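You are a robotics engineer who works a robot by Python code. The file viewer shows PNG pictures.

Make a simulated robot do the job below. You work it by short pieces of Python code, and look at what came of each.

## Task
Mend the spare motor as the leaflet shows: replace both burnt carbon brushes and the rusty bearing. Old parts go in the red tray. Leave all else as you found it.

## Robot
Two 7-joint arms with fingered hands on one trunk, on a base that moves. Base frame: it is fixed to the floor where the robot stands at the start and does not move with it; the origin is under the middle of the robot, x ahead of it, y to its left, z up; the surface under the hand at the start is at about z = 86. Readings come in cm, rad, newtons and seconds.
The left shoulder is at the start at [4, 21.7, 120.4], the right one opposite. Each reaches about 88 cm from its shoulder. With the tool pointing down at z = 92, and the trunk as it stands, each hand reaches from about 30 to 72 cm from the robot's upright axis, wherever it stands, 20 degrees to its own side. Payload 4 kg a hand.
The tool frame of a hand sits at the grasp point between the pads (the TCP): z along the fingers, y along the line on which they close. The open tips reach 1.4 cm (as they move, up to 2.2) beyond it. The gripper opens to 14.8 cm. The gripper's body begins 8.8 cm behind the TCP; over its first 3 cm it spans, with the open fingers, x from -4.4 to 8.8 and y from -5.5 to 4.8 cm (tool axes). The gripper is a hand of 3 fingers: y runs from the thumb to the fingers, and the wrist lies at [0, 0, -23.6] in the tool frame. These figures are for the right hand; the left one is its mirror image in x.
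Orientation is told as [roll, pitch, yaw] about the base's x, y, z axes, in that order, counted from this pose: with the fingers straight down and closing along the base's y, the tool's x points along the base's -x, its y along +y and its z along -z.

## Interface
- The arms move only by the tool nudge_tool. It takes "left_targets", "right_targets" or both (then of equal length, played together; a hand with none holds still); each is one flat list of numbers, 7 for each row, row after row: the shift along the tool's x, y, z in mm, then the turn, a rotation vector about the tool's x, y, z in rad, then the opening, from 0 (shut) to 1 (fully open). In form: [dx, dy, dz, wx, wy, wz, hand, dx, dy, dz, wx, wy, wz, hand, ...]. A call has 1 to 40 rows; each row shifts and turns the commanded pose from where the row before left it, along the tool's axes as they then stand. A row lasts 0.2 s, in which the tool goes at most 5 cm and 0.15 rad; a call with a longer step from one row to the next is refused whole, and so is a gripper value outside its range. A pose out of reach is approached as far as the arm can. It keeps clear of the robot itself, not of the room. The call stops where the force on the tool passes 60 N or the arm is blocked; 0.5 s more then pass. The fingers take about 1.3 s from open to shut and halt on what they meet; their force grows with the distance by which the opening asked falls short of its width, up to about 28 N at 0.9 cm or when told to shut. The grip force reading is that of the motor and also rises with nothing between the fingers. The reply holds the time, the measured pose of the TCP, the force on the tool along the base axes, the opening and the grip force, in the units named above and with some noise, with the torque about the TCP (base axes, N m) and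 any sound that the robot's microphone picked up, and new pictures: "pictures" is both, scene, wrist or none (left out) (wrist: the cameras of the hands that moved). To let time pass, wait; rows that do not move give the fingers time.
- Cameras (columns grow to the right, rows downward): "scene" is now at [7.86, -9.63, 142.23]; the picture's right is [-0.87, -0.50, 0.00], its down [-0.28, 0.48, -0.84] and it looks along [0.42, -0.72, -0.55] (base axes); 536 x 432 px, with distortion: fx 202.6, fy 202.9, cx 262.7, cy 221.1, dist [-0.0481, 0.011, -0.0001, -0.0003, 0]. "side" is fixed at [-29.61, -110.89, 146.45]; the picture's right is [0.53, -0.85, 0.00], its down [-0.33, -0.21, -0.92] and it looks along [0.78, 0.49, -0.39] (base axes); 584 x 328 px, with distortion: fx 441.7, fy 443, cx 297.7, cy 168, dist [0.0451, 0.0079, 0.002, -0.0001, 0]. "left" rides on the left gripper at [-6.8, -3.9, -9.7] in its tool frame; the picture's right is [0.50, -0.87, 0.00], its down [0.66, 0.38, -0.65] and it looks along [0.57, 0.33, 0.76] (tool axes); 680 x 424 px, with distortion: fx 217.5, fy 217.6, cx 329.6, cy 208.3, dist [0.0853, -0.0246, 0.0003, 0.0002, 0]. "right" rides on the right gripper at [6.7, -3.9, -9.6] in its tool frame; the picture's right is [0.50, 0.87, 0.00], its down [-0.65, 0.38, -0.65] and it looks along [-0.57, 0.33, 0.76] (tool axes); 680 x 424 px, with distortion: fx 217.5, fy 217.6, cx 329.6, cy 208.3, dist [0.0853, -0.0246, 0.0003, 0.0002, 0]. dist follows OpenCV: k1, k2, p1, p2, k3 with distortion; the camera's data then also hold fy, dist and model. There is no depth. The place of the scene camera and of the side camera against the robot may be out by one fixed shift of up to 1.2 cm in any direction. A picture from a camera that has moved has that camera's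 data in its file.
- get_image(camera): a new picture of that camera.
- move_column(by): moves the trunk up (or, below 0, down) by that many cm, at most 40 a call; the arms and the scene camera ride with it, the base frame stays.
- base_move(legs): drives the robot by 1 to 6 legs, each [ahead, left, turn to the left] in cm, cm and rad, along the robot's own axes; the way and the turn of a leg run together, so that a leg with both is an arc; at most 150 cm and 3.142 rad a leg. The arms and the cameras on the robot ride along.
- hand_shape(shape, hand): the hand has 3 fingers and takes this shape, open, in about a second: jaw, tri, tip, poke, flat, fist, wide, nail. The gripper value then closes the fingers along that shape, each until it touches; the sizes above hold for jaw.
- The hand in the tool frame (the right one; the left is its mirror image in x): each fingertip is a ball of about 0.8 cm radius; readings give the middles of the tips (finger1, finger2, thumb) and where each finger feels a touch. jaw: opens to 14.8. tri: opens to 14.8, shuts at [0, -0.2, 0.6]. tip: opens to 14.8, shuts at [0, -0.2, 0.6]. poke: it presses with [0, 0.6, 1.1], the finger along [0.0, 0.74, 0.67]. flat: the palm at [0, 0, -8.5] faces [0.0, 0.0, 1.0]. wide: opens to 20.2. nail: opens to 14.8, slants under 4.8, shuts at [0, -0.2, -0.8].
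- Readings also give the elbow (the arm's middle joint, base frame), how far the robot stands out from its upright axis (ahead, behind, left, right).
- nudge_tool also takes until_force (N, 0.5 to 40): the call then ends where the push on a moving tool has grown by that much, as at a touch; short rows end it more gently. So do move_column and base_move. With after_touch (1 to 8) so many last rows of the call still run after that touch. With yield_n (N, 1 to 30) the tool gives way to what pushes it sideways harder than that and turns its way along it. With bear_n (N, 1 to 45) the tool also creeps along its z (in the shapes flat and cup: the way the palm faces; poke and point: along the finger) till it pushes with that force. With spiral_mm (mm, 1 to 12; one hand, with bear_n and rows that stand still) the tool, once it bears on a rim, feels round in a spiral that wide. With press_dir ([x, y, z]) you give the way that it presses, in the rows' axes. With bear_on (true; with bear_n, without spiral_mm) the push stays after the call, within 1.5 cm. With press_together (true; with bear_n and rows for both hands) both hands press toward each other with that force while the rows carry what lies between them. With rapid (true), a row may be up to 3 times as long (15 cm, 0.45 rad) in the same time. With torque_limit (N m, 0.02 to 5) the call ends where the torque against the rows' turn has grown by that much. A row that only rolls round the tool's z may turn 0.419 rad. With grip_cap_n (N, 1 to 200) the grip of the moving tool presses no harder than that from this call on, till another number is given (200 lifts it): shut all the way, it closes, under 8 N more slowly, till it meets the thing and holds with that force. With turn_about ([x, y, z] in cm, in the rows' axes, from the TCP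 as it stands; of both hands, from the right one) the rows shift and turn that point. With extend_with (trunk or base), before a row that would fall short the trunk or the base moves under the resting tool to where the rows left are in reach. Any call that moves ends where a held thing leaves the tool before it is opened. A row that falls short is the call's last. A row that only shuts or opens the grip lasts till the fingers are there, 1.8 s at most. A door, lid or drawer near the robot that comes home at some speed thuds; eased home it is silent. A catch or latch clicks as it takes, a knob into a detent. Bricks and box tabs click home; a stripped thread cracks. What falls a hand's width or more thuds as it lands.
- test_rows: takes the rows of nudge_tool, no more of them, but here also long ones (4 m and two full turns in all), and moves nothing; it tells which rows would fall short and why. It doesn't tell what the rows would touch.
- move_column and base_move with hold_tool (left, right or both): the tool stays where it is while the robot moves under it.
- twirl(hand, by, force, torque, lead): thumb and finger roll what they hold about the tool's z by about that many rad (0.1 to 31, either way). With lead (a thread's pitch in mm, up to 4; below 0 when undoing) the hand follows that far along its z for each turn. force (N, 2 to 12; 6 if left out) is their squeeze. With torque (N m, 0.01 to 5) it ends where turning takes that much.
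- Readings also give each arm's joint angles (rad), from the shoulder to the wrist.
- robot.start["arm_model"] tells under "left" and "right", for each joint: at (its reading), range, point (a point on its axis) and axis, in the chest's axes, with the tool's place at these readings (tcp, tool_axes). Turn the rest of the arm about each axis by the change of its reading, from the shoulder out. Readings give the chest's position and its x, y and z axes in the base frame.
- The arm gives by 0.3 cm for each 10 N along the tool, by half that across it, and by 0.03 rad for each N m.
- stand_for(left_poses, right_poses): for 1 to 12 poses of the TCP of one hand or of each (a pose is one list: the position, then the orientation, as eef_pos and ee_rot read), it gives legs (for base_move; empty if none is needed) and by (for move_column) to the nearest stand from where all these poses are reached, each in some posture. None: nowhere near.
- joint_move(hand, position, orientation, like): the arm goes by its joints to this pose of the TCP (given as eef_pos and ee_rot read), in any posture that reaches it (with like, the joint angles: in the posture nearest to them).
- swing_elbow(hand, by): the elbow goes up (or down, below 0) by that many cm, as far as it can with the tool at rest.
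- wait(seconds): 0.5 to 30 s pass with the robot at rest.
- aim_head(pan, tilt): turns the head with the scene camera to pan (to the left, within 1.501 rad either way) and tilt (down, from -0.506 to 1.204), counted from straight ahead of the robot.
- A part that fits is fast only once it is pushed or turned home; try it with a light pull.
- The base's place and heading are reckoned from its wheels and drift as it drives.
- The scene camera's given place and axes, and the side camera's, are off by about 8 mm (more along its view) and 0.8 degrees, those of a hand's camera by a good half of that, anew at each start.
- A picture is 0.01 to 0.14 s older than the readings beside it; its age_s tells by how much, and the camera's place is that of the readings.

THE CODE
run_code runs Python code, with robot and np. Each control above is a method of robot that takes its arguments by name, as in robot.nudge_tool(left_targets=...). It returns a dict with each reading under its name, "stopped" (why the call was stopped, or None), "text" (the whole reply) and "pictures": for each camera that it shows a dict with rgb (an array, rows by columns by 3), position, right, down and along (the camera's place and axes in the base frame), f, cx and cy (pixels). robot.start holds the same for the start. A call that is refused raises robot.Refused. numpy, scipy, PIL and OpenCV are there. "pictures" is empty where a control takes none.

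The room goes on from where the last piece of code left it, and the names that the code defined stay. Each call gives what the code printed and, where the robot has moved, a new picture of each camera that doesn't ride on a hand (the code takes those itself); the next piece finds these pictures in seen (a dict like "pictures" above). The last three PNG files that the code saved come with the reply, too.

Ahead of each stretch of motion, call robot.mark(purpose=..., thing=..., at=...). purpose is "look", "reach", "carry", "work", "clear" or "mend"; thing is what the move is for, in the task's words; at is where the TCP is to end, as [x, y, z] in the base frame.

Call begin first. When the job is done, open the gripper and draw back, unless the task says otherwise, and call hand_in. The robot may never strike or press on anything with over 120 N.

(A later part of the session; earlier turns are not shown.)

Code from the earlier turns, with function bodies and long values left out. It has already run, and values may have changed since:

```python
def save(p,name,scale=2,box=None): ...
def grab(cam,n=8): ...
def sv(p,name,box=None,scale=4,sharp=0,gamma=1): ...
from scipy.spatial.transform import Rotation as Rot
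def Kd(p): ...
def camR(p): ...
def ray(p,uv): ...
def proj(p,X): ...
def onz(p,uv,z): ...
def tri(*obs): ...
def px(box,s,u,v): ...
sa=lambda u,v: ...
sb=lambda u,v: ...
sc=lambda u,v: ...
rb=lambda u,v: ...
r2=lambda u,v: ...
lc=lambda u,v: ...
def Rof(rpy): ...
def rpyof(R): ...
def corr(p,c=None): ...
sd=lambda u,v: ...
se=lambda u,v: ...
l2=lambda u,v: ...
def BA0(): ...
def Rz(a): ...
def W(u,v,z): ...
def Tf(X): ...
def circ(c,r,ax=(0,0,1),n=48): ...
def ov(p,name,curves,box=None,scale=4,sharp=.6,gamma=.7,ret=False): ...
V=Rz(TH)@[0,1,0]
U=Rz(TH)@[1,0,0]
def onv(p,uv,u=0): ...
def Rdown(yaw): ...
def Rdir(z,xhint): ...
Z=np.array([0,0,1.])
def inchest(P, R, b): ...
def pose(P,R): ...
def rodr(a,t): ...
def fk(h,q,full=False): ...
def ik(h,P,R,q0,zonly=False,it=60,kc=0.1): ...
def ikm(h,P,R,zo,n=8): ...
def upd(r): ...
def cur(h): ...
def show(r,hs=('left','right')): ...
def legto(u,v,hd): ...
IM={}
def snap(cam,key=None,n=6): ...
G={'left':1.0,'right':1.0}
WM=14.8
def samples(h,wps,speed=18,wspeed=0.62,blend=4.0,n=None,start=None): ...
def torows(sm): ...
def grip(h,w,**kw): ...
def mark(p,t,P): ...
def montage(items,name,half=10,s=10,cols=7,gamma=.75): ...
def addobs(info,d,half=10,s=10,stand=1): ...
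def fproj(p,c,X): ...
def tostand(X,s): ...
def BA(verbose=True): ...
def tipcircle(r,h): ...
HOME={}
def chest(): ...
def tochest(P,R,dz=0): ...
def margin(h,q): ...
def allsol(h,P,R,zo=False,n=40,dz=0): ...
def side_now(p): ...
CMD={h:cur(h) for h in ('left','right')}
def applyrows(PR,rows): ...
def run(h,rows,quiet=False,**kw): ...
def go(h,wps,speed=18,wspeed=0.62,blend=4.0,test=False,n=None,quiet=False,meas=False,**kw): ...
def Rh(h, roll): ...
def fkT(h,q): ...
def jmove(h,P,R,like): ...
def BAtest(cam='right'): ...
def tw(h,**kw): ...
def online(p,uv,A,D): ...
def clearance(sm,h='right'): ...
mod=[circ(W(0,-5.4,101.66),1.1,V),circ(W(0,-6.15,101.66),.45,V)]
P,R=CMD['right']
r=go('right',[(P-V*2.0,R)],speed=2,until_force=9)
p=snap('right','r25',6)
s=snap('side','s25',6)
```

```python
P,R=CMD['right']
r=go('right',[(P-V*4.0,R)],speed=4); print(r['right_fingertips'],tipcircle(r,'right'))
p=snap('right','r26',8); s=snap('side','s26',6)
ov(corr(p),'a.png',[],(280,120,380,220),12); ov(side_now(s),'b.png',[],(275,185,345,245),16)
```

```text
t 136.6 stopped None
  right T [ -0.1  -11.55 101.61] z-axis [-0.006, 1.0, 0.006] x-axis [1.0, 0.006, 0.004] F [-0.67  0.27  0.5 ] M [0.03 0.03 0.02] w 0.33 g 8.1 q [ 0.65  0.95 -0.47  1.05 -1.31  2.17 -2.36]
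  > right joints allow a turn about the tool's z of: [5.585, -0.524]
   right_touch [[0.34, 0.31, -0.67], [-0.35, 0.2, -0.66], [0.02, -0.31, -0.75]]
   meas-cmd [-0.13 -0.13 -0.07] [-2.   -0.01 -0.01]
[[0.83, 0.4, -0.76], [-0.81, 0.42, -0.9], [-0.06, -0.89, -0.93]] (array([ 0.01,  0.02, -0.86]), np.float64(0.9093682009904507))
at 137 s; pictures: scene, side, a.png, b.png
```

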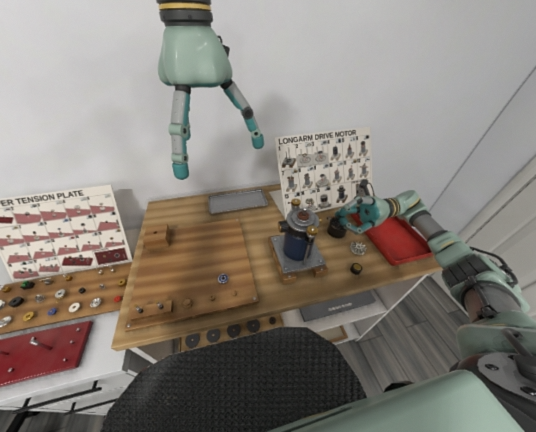

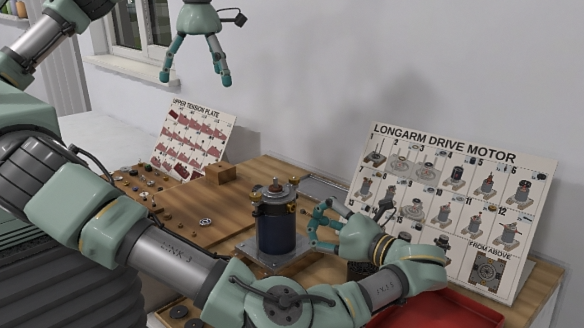

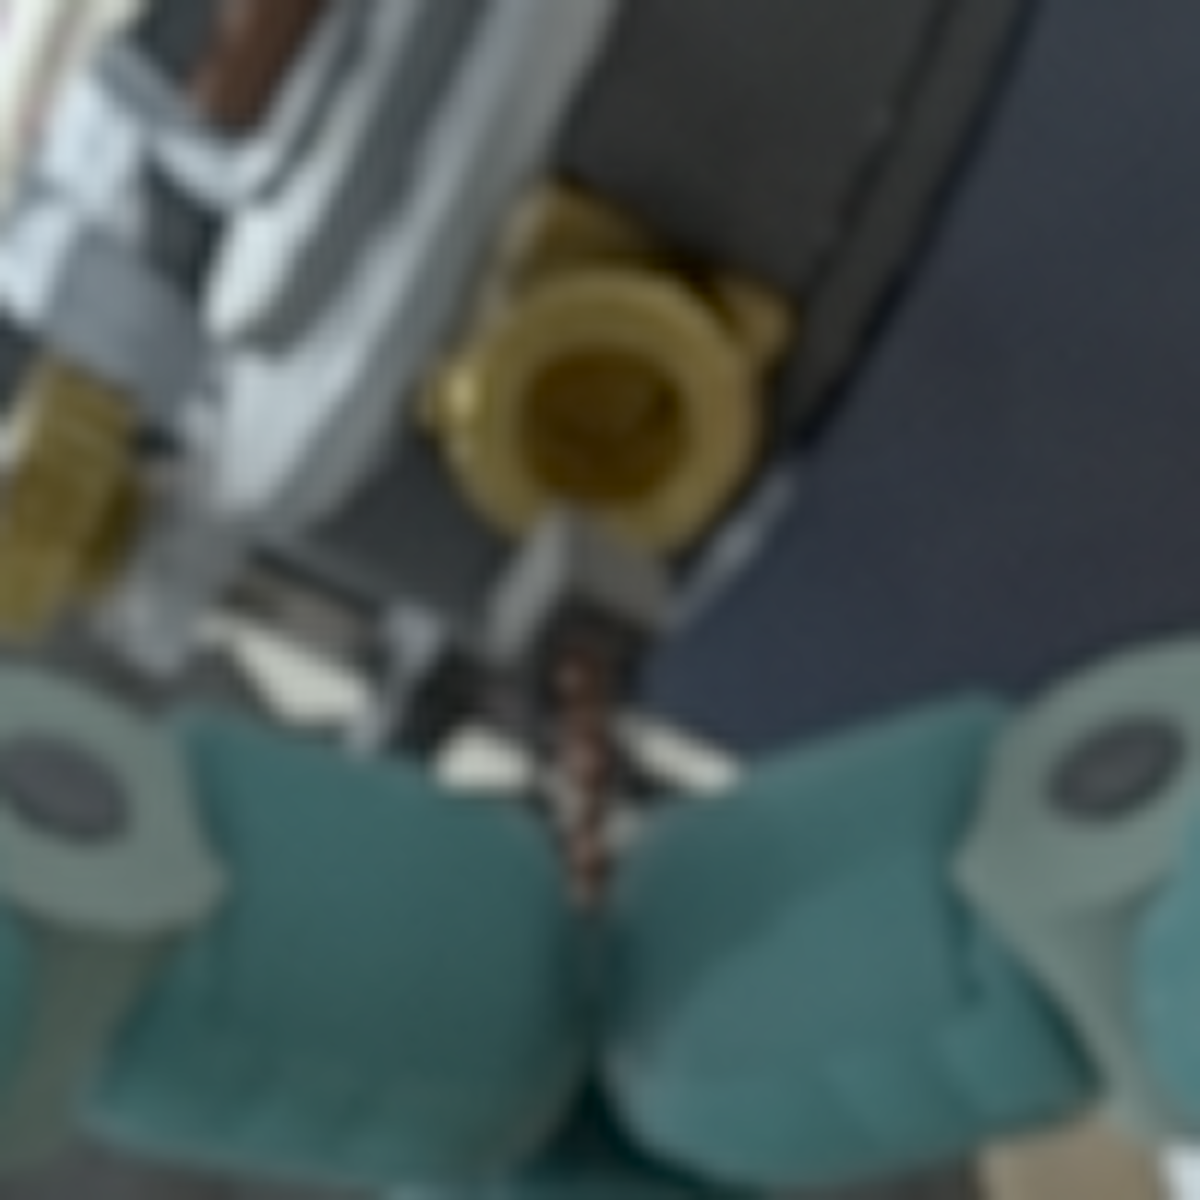

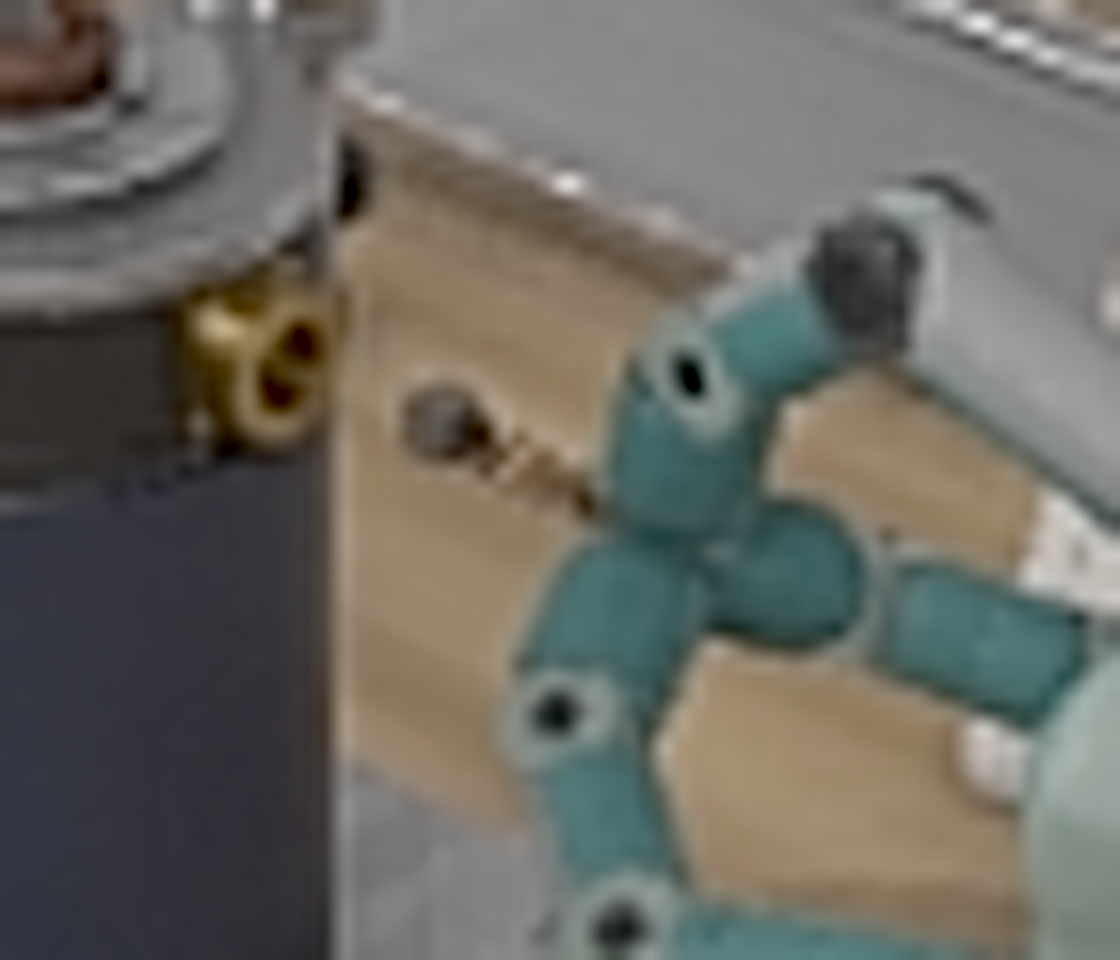

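```python
def boxw(c0,c1,ax,ay):
    c0=np.array(c0);c1=np.array(c1); k=[ax+ay,ax-ay,-ax-ay,-ax+ay]
    pts=[c0+k[0],c0+k[1],c0+k[2],c0+k[3],c0+k[0],c1+k[0],c1+k[1],c0+k[1],c1+k[1],c1+k[2],c0+k[2],c1+k[2],c1+k[3],c0+k[3],c1+k[3],c1+k[0]]
    return np.array(pts)
q=corr(IM['r26']); qs=side_now(IM['s26'])
X,e=tri((q,px((280,120),12,578,585)),(qs,px((275,185),16,440,420))); print(Tf(X),e)
P,R=cur('right'); print(R.T@(X-P))
b=boxw(P+R@[0.05,-0.05,2.75],P+R@[0.05,-0.05,3.65],R[:,0]*.4,R[:,1]*.4)
hole=[circ(W(0,-5.4,101.66),.6,V),boxw(W(0,-5.0,101.66),W(0,-5.0,101.66),U*.42,Z*.42)]
ov(q,'a.png',[b]+hole,(305,135,355,190),22,gamma=.5); ov(q,'c.png',[],(305,135,355,190),22,sharp=1.5,gamma=.5); ov(qs,'b.png',[b]+hole,(283,198,318,222),34)
```

```text
[  0.14  -7.87 101.88] [array([0.6, 0.8]), array([-0. , -0.4])]
[ 0.26 -0.25  3.68]
at 137 s; pictures: a.png, c.png, b.png
```

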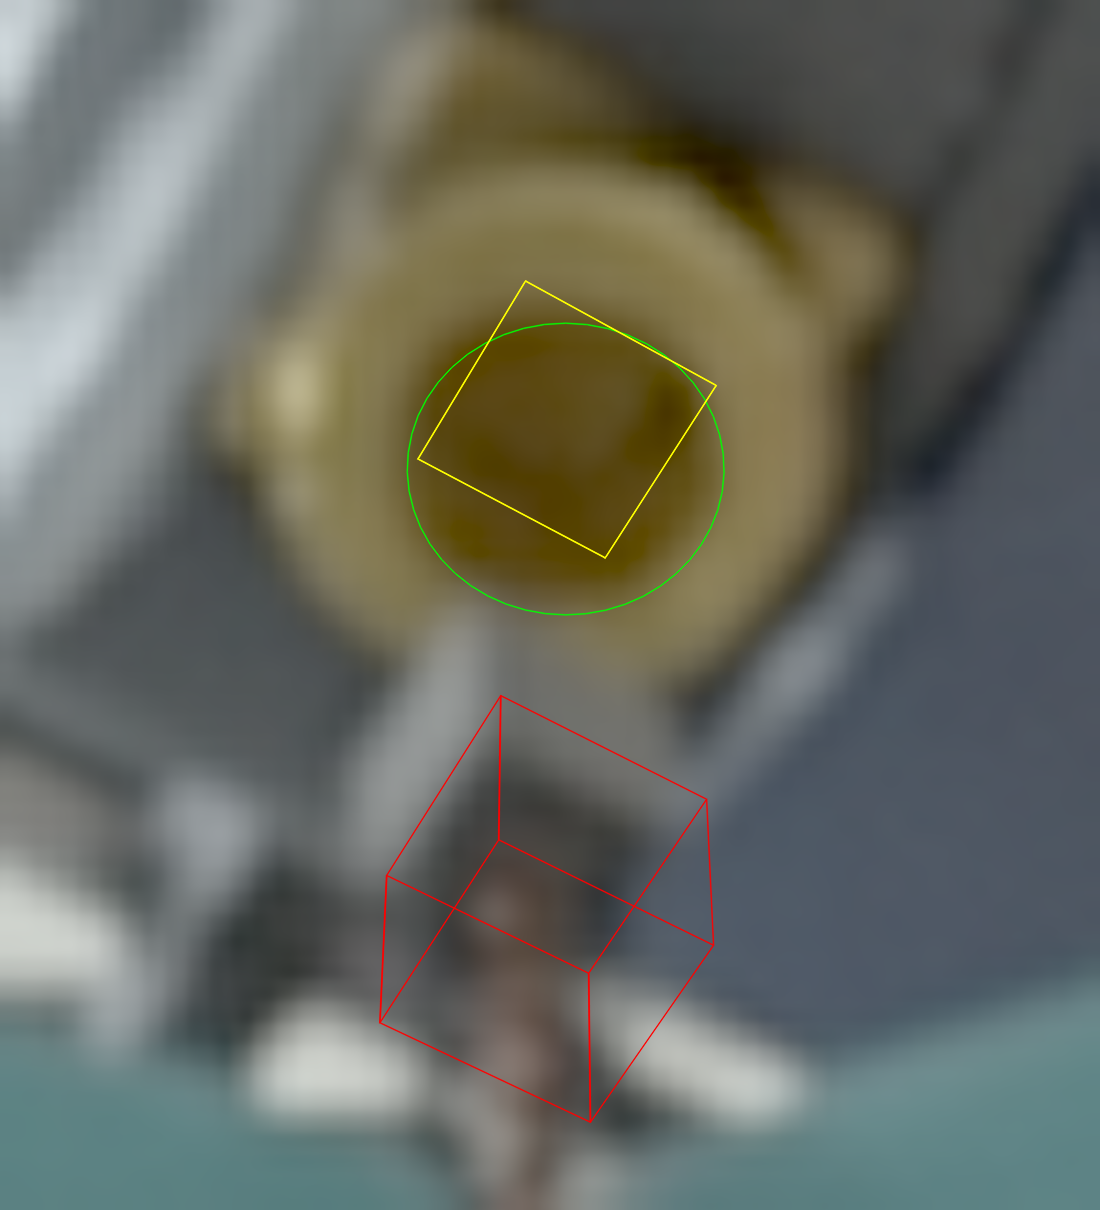

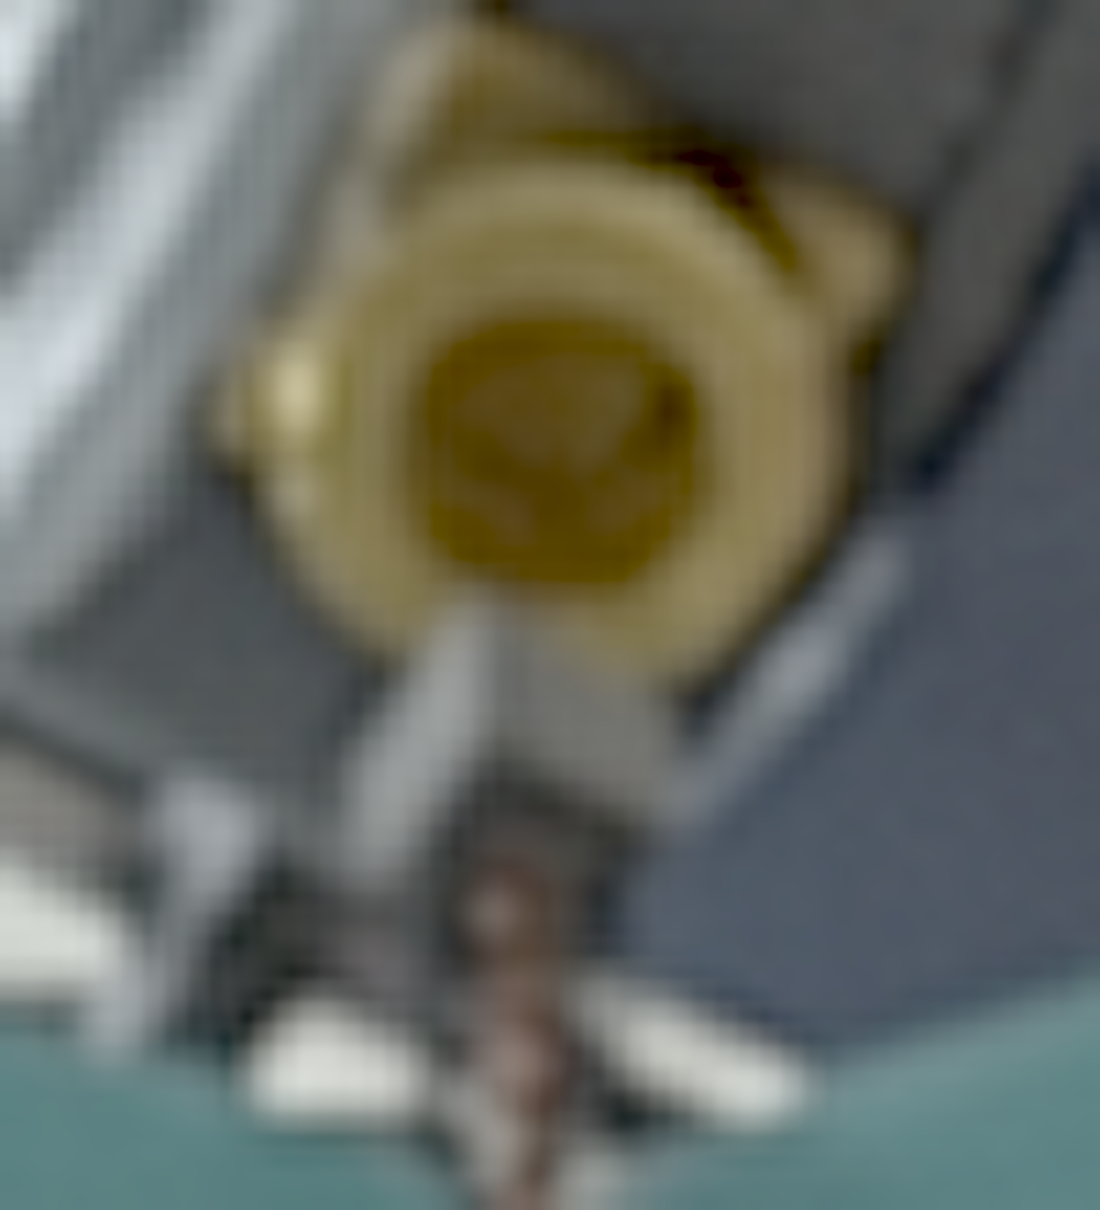

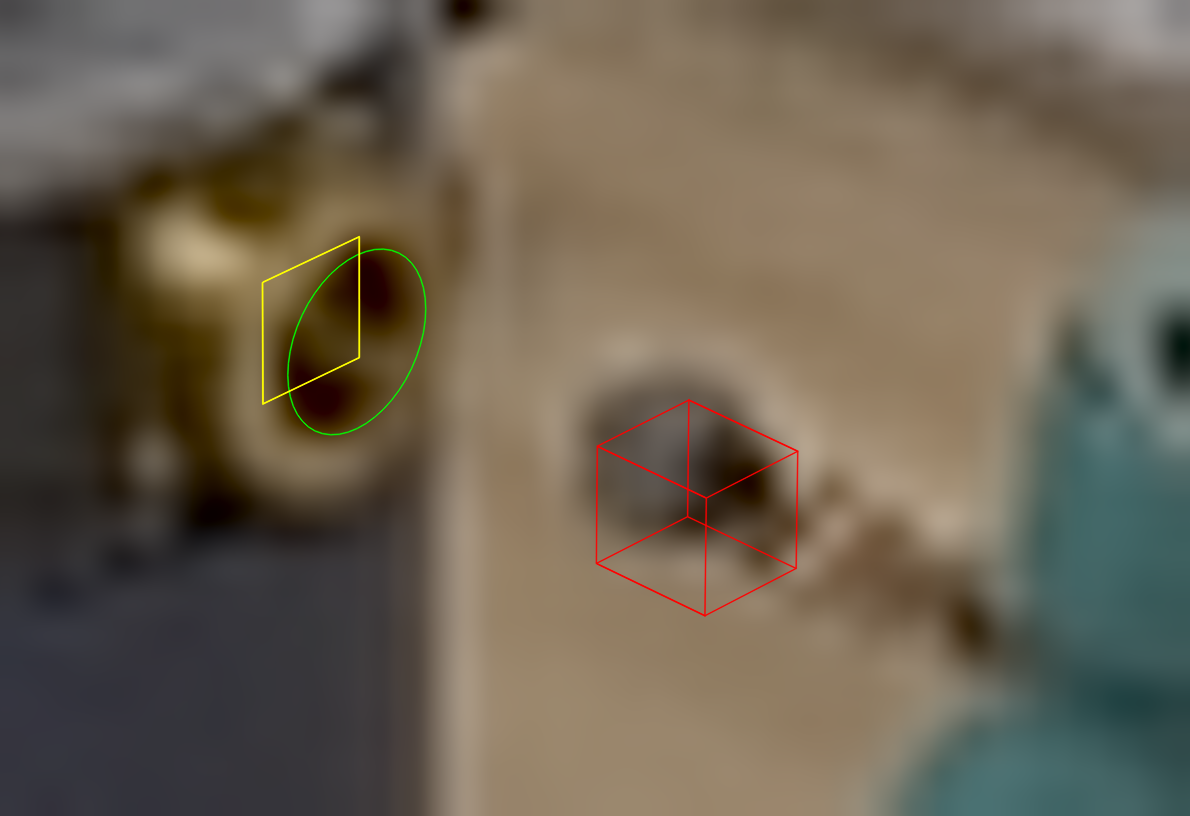

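```python
P,R=CMD['right']
Rp=Rdown(np.radians(180))
def rint(R,R2,f): return R@Rot.from_rotvec(f*Rot.from_matrix(R.T@R2).as_rotvec()).as_matrix()
wp=[(W(-2,-22,100),rint(R,Rp,.55)),(W(-3,-35,95),Rp),(W(-3,-36,90.8),Rp)]
sm=samples('right',wp,20,start=(P,R,0)); t=robot.test_rows(right_targets=torows(sm))['text']; print(len(sm),t)
if 'every row' in t:
    r=go('right',wp,speed=20); print(r['right_fingertips'])
    p=snap('right','r27',12); s=snap('side','s27',6)
    ov(corr(p),'a.png',[],(305,140,355,200),20,gamma=.6,sharp=1.0); sv(s,'b.png',(350,230,520,328),7,.6,.7)
```

```text
17 every row is in reach
right fingertips at the last pose, as now bent (base frame): [[30.9, -96.4, 91.7], [29.3, -96.0, 91.8], [30.4, -94.9, 91.8]]
t 141.0 stopped None
  right T [ -2.96 -36.15  90.79] z-axis [-0.001, -0.003, -1.0] x-axis [1.0, -0.003, -0.001] F [-0.09 -0.53 -0.3 ] M [-0.04 -0.01 -0.01] w 0.34 g 7.7 q [ 1.01  1.28 -0.98  1.33 -2.36  1.93 -2.19]
  > right joints allow a turn about the tool's z of: [5.411, -0.873]
   right_touch [[0.28, 0.19, -0.59], [-0.23, 0.12, -0.64], [0.06, -0.37, -0.72]]
   meas-cmd [ 0.04 -0.15 -0.01] [-3.    1.   -2.59]
[[0.83, 0.4, -0.76], [-0.81, 0.42, -0.9], [-0.06, -0.89, -0.93]]
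at 141 s; pictures: scene, side, a.png, b.png
```

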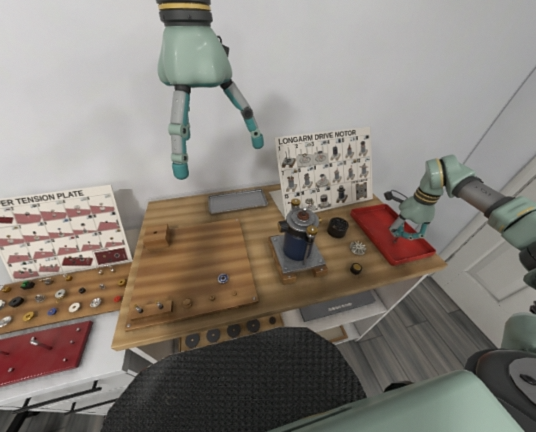

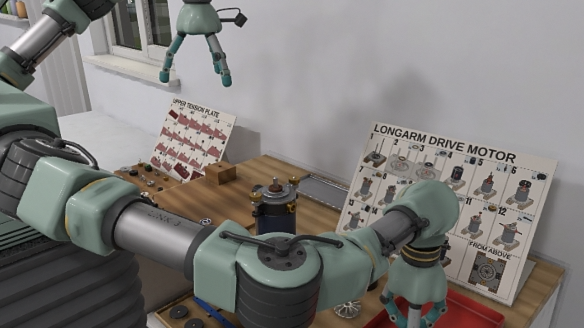

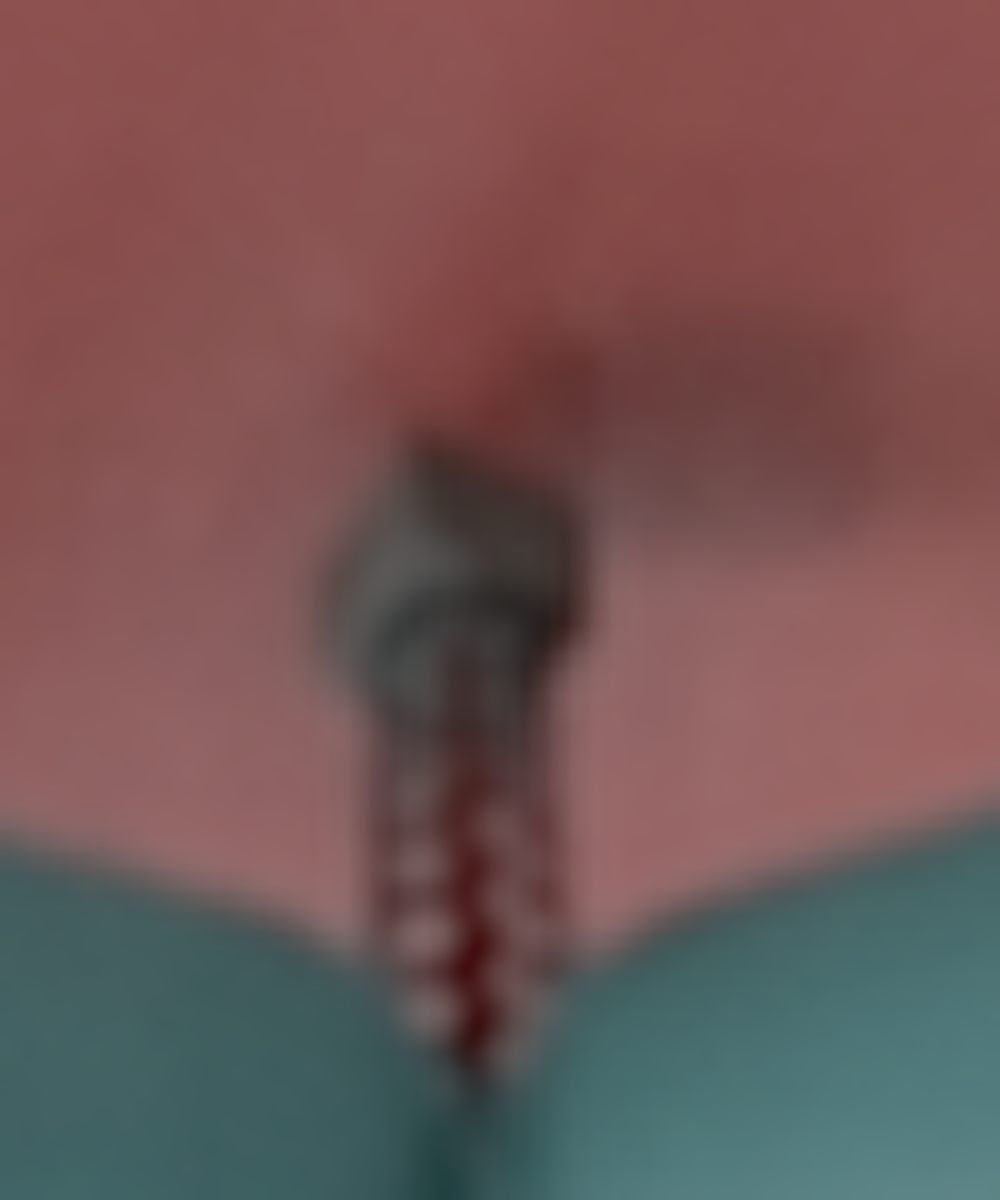

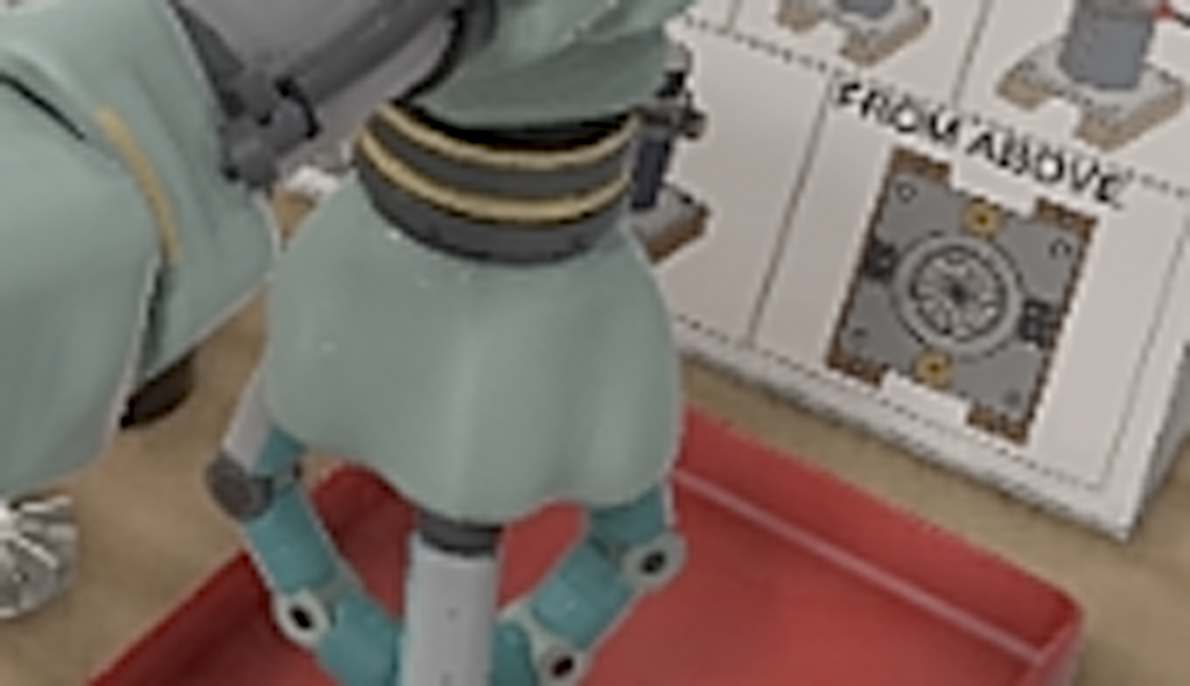

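```python
P,R=CMD['right']
go('right',[(P+[0,0,-.4],R)],n=2,quiet=True)
mark('clear','right burnt brush',P+[0,0,8])
r=grip('right',4.4)
mod=[circ(W(0,0,104.75),1.5),circ(W(0,0,104.1),1.5),circ(W(0,0,104.1),1.85),circ(W(0,0,103.8),3.05),circ(W(0,0,103.3),4.35),circ(W(0,0,106.95),.45)]
ov(corr(IM['r13']),'a.png',mod,(280,85,400,180),10); ov(corr(IM['r18']),'b.png',mod,(265,85,350,180),11); ov(corr(IM['r9']),'c.png',mod,(270,90,400,180),9)
```

```text
t 143.6 stopped None
  right T [ -2.99 -36.13  90.45] z-axis [-0.001, -0.003, -1.0] x-axis [1.0, -0.003, -0.001] F [-0.88 -0.19  0.7 ] M [0.   0.   0.03] w 4.69 g 0.0 q [ 1.    1.28 -0.97  1.33 -2.36  1.92 -2.19]
  > right joints allow a turn about the tool's z of: [5.411, -0.873]
   meas-cmd [ 0.01 -0.13  0.05] [-3.    1.   -2.59]
at 144 s; pictures: scene, side, a.png, b.png, c.png
```

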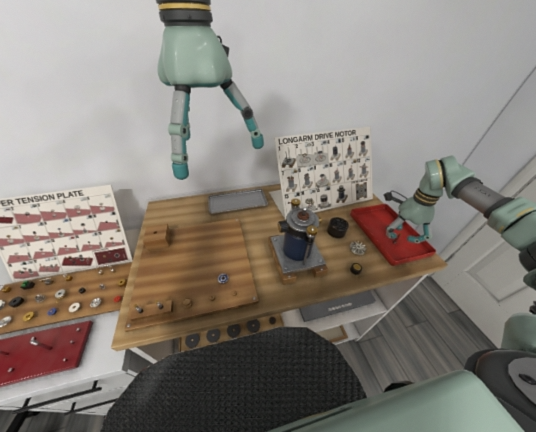

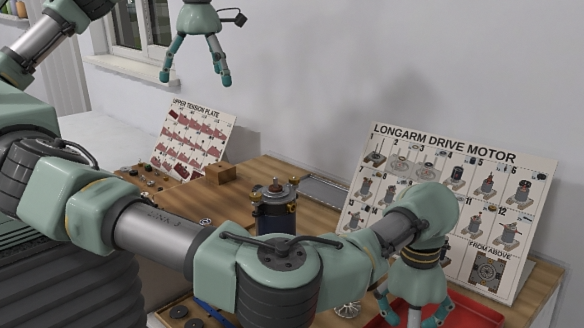

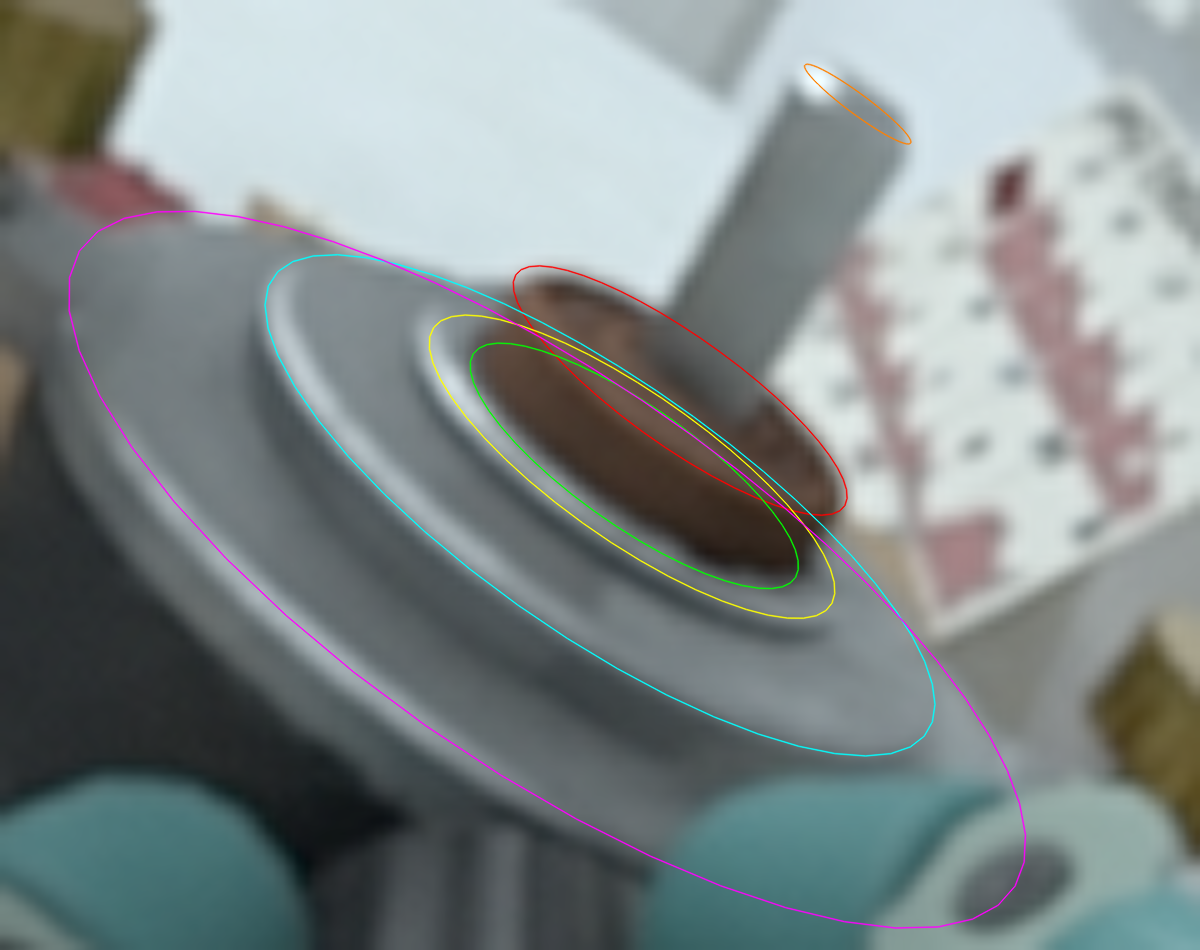

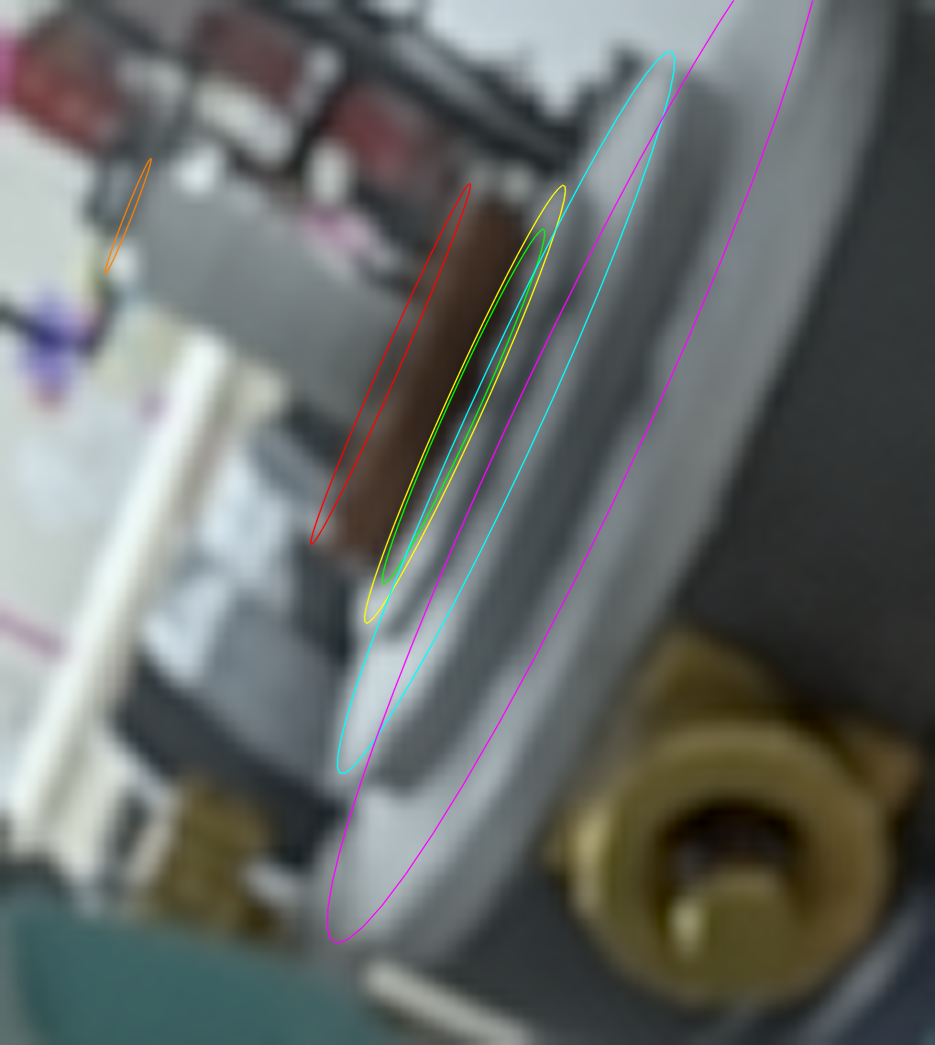

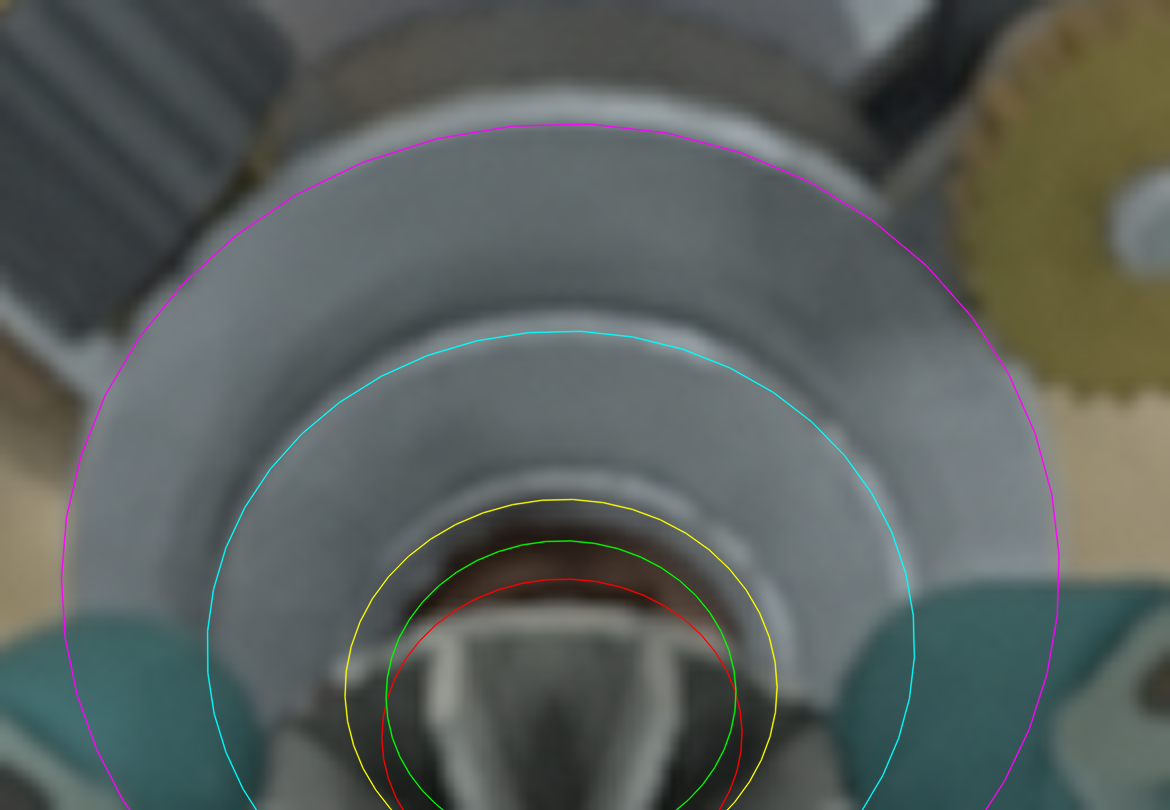

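```python
p=snap('right','r28',3); ov(corr(p),'c.png',[],(150,40,510,340),3)
P,R=CMD['right']
RD=Rdown(np.pi)
mark('reach','rusty bearing',W(0,0,104.2))
wp=[(W(-3,-33,101),RD),(W(-1,-10,111),RD,3.9),(W(0,0,109),RD,3.9)]
sm=samples('right',wp,22,start=(P,R,G['right'])); t=robot.test_rows(right_targets=torows(sm))['text']; print(len(sm),t)
if 'every row' in t:
    r=go('right',wp,speed=22); print(r['right_fingertips'],tipcircle(r,'right'))
    p=snap('right','r29',6)
    mod=[circ(W(0,0,104.6),1.5),circ(W(0,0,104.0),2.0),circ(W(0,0,103.8),3.1),circ(W(0,0,103.3),4.4),circ(W(0,0,106.95),.45)]
    ov(corr(p),'a.png',mod,(250,90,410,250),8)
```

```text
13 every row is in reach
right fingertips at the last pose, as now bent (base frame): [[43.0, -63.0, 109.7], [38.0, -62.0, 109.8], [41.4, -58.2, 109.7]]
t 146.5 stopped None
  right T [  0.2   -0.02 108.87] z-axis [-0.001, -0.008, -1.0] x-axis [1.0, -0.004, -0.001] F [ 1.01  0.52 -0.9 ] M [-0.   -0.03  0.  ] w 3.89 g 0.0 q [ 1.68  0.77 -1.31  1.84 -2.32  2.4  -1.38]
  > right joints allow a turn about the tool's z of: [4.712, -1.745]
   meas-cmd [ 0.2  -0.02 -0.13] [-8.    1.01 -3.59]
[[2.37, 1.29, -0.8], [-2.42, 1.4, -0.83], [0.05, -2.69, -0.81]] (array([-0.06,  0.04, -0.81]), np.float64(2.7294249331813893))
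at 146 s; pictures: scene, side, c.png, a.png
```

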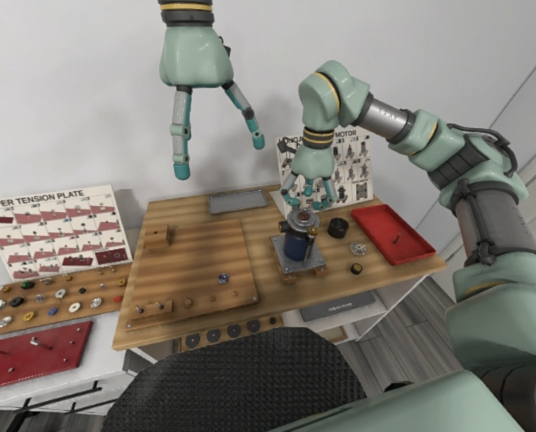

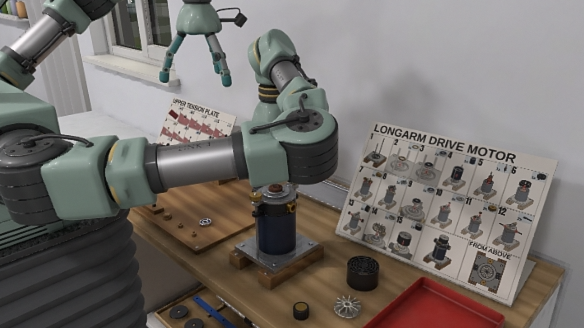

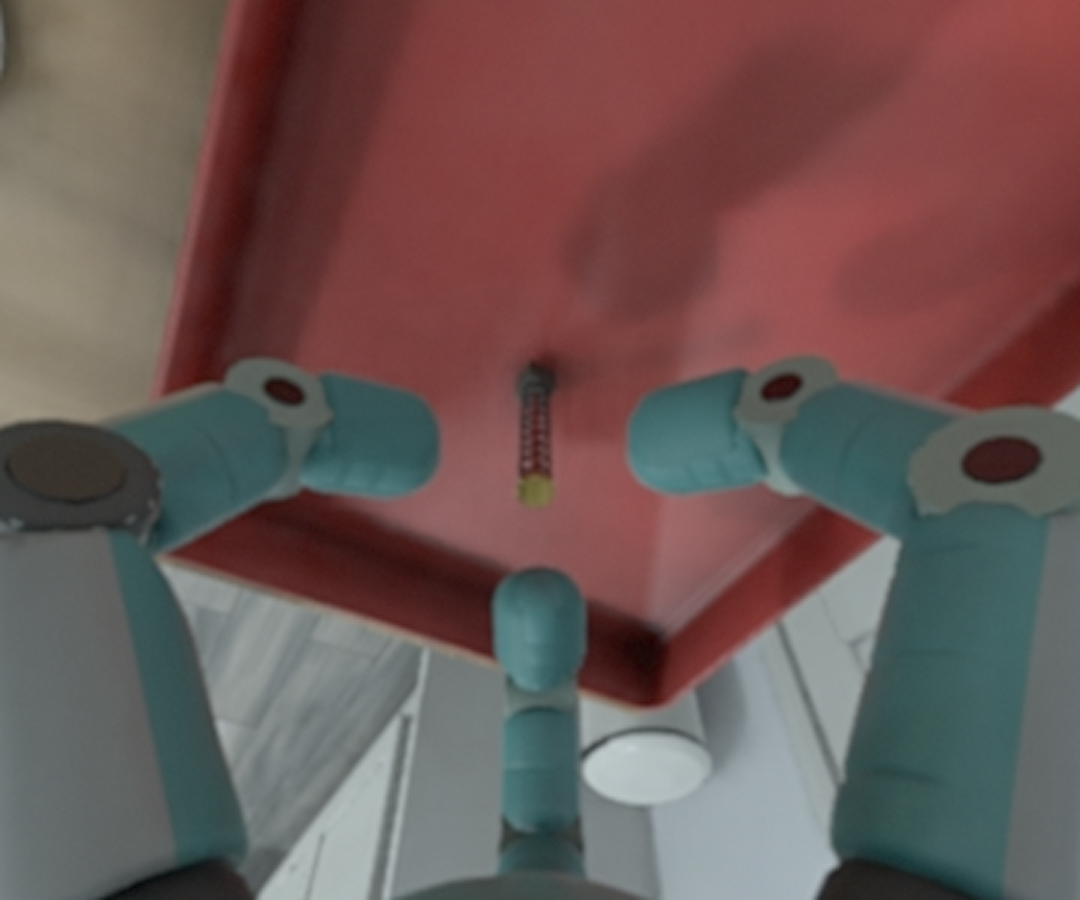

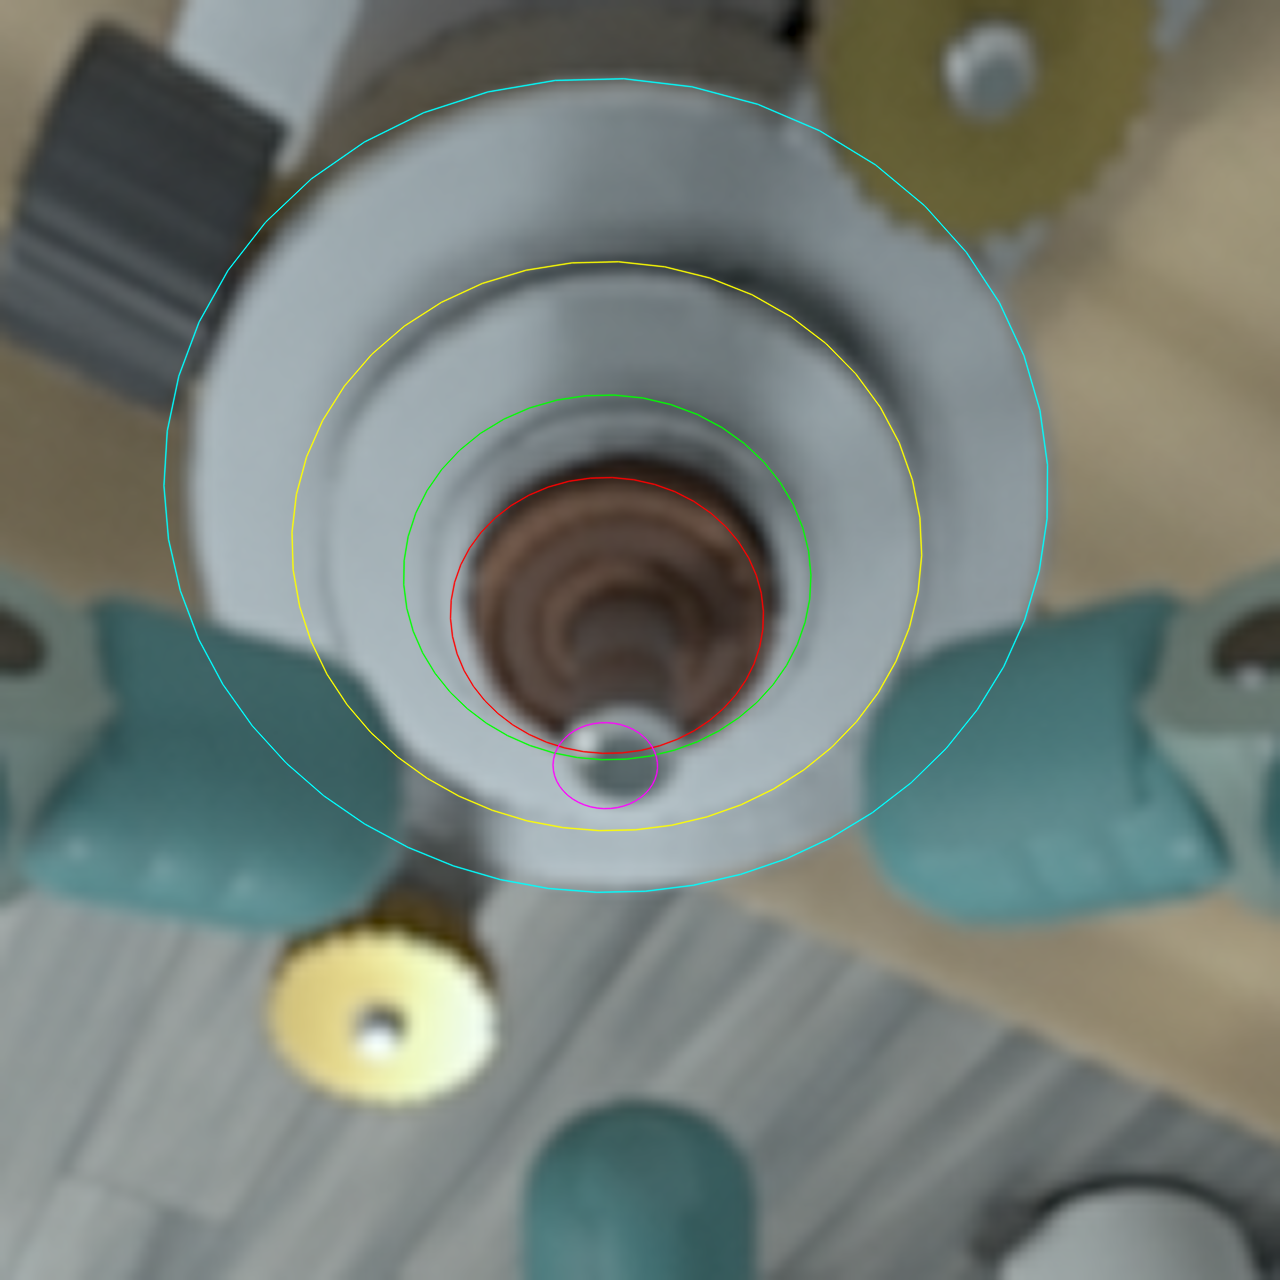

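```python
q=corr(IM['r29'])
a=onz(q,px((250,90),8,620,768),106.95); b=onz(q,px((250,90),8,624,620),104.6); print(Tf(a),Tf(b))
AXD=(a+b)/2
tgt=np.array([AXD[0],AXD[1],104.25])
e=cur('right')[0]-CMD['right'][0]; e[2]=0
r=go('right',[(tgt-e*.7+[0,0,2],RD),(tgt-e*.7,RD)],speed=2.5,blend=.5,until_force=3); print(r['right_fingertips'],tipcircle(r,'right'))
p=snap('right','r30',6); ov(corr(p),'a.png',mod,(250,110,410,270),8)
```

```text
[  0.05  -0.12 106.95] [  0.12  -0.13 104.6 ]
t 149.1 stopped None
  right T [  0.03  -0.12 104.24] z-axis [-0.0, -0.005, -1.0] x-axis [1.0, -0.004, 0.0] F [-0.43 -0.4   0.2 ] M [-0.04 -0.01  0.02] w 3.89 g 0.0 q [ 1.56  0.79 -1.28  1.89 -2.37  2.34 -1.33]
  > right joints allow a turn about the tool's z of: [4.712, -1.92]
   meas-cmd [ 0.09 -0.   -0.01] [-5.    0.01 -3.59]
[[2.37, 1.29, -0.8], [-2.42, 1.4, -0.83], [0.05, -2.69, -0.81]] (array([-0.06,  0.04, -0.81]), np.float64(2.7294249331813893))
at 149 s; pictures: scene, side, a.png
```

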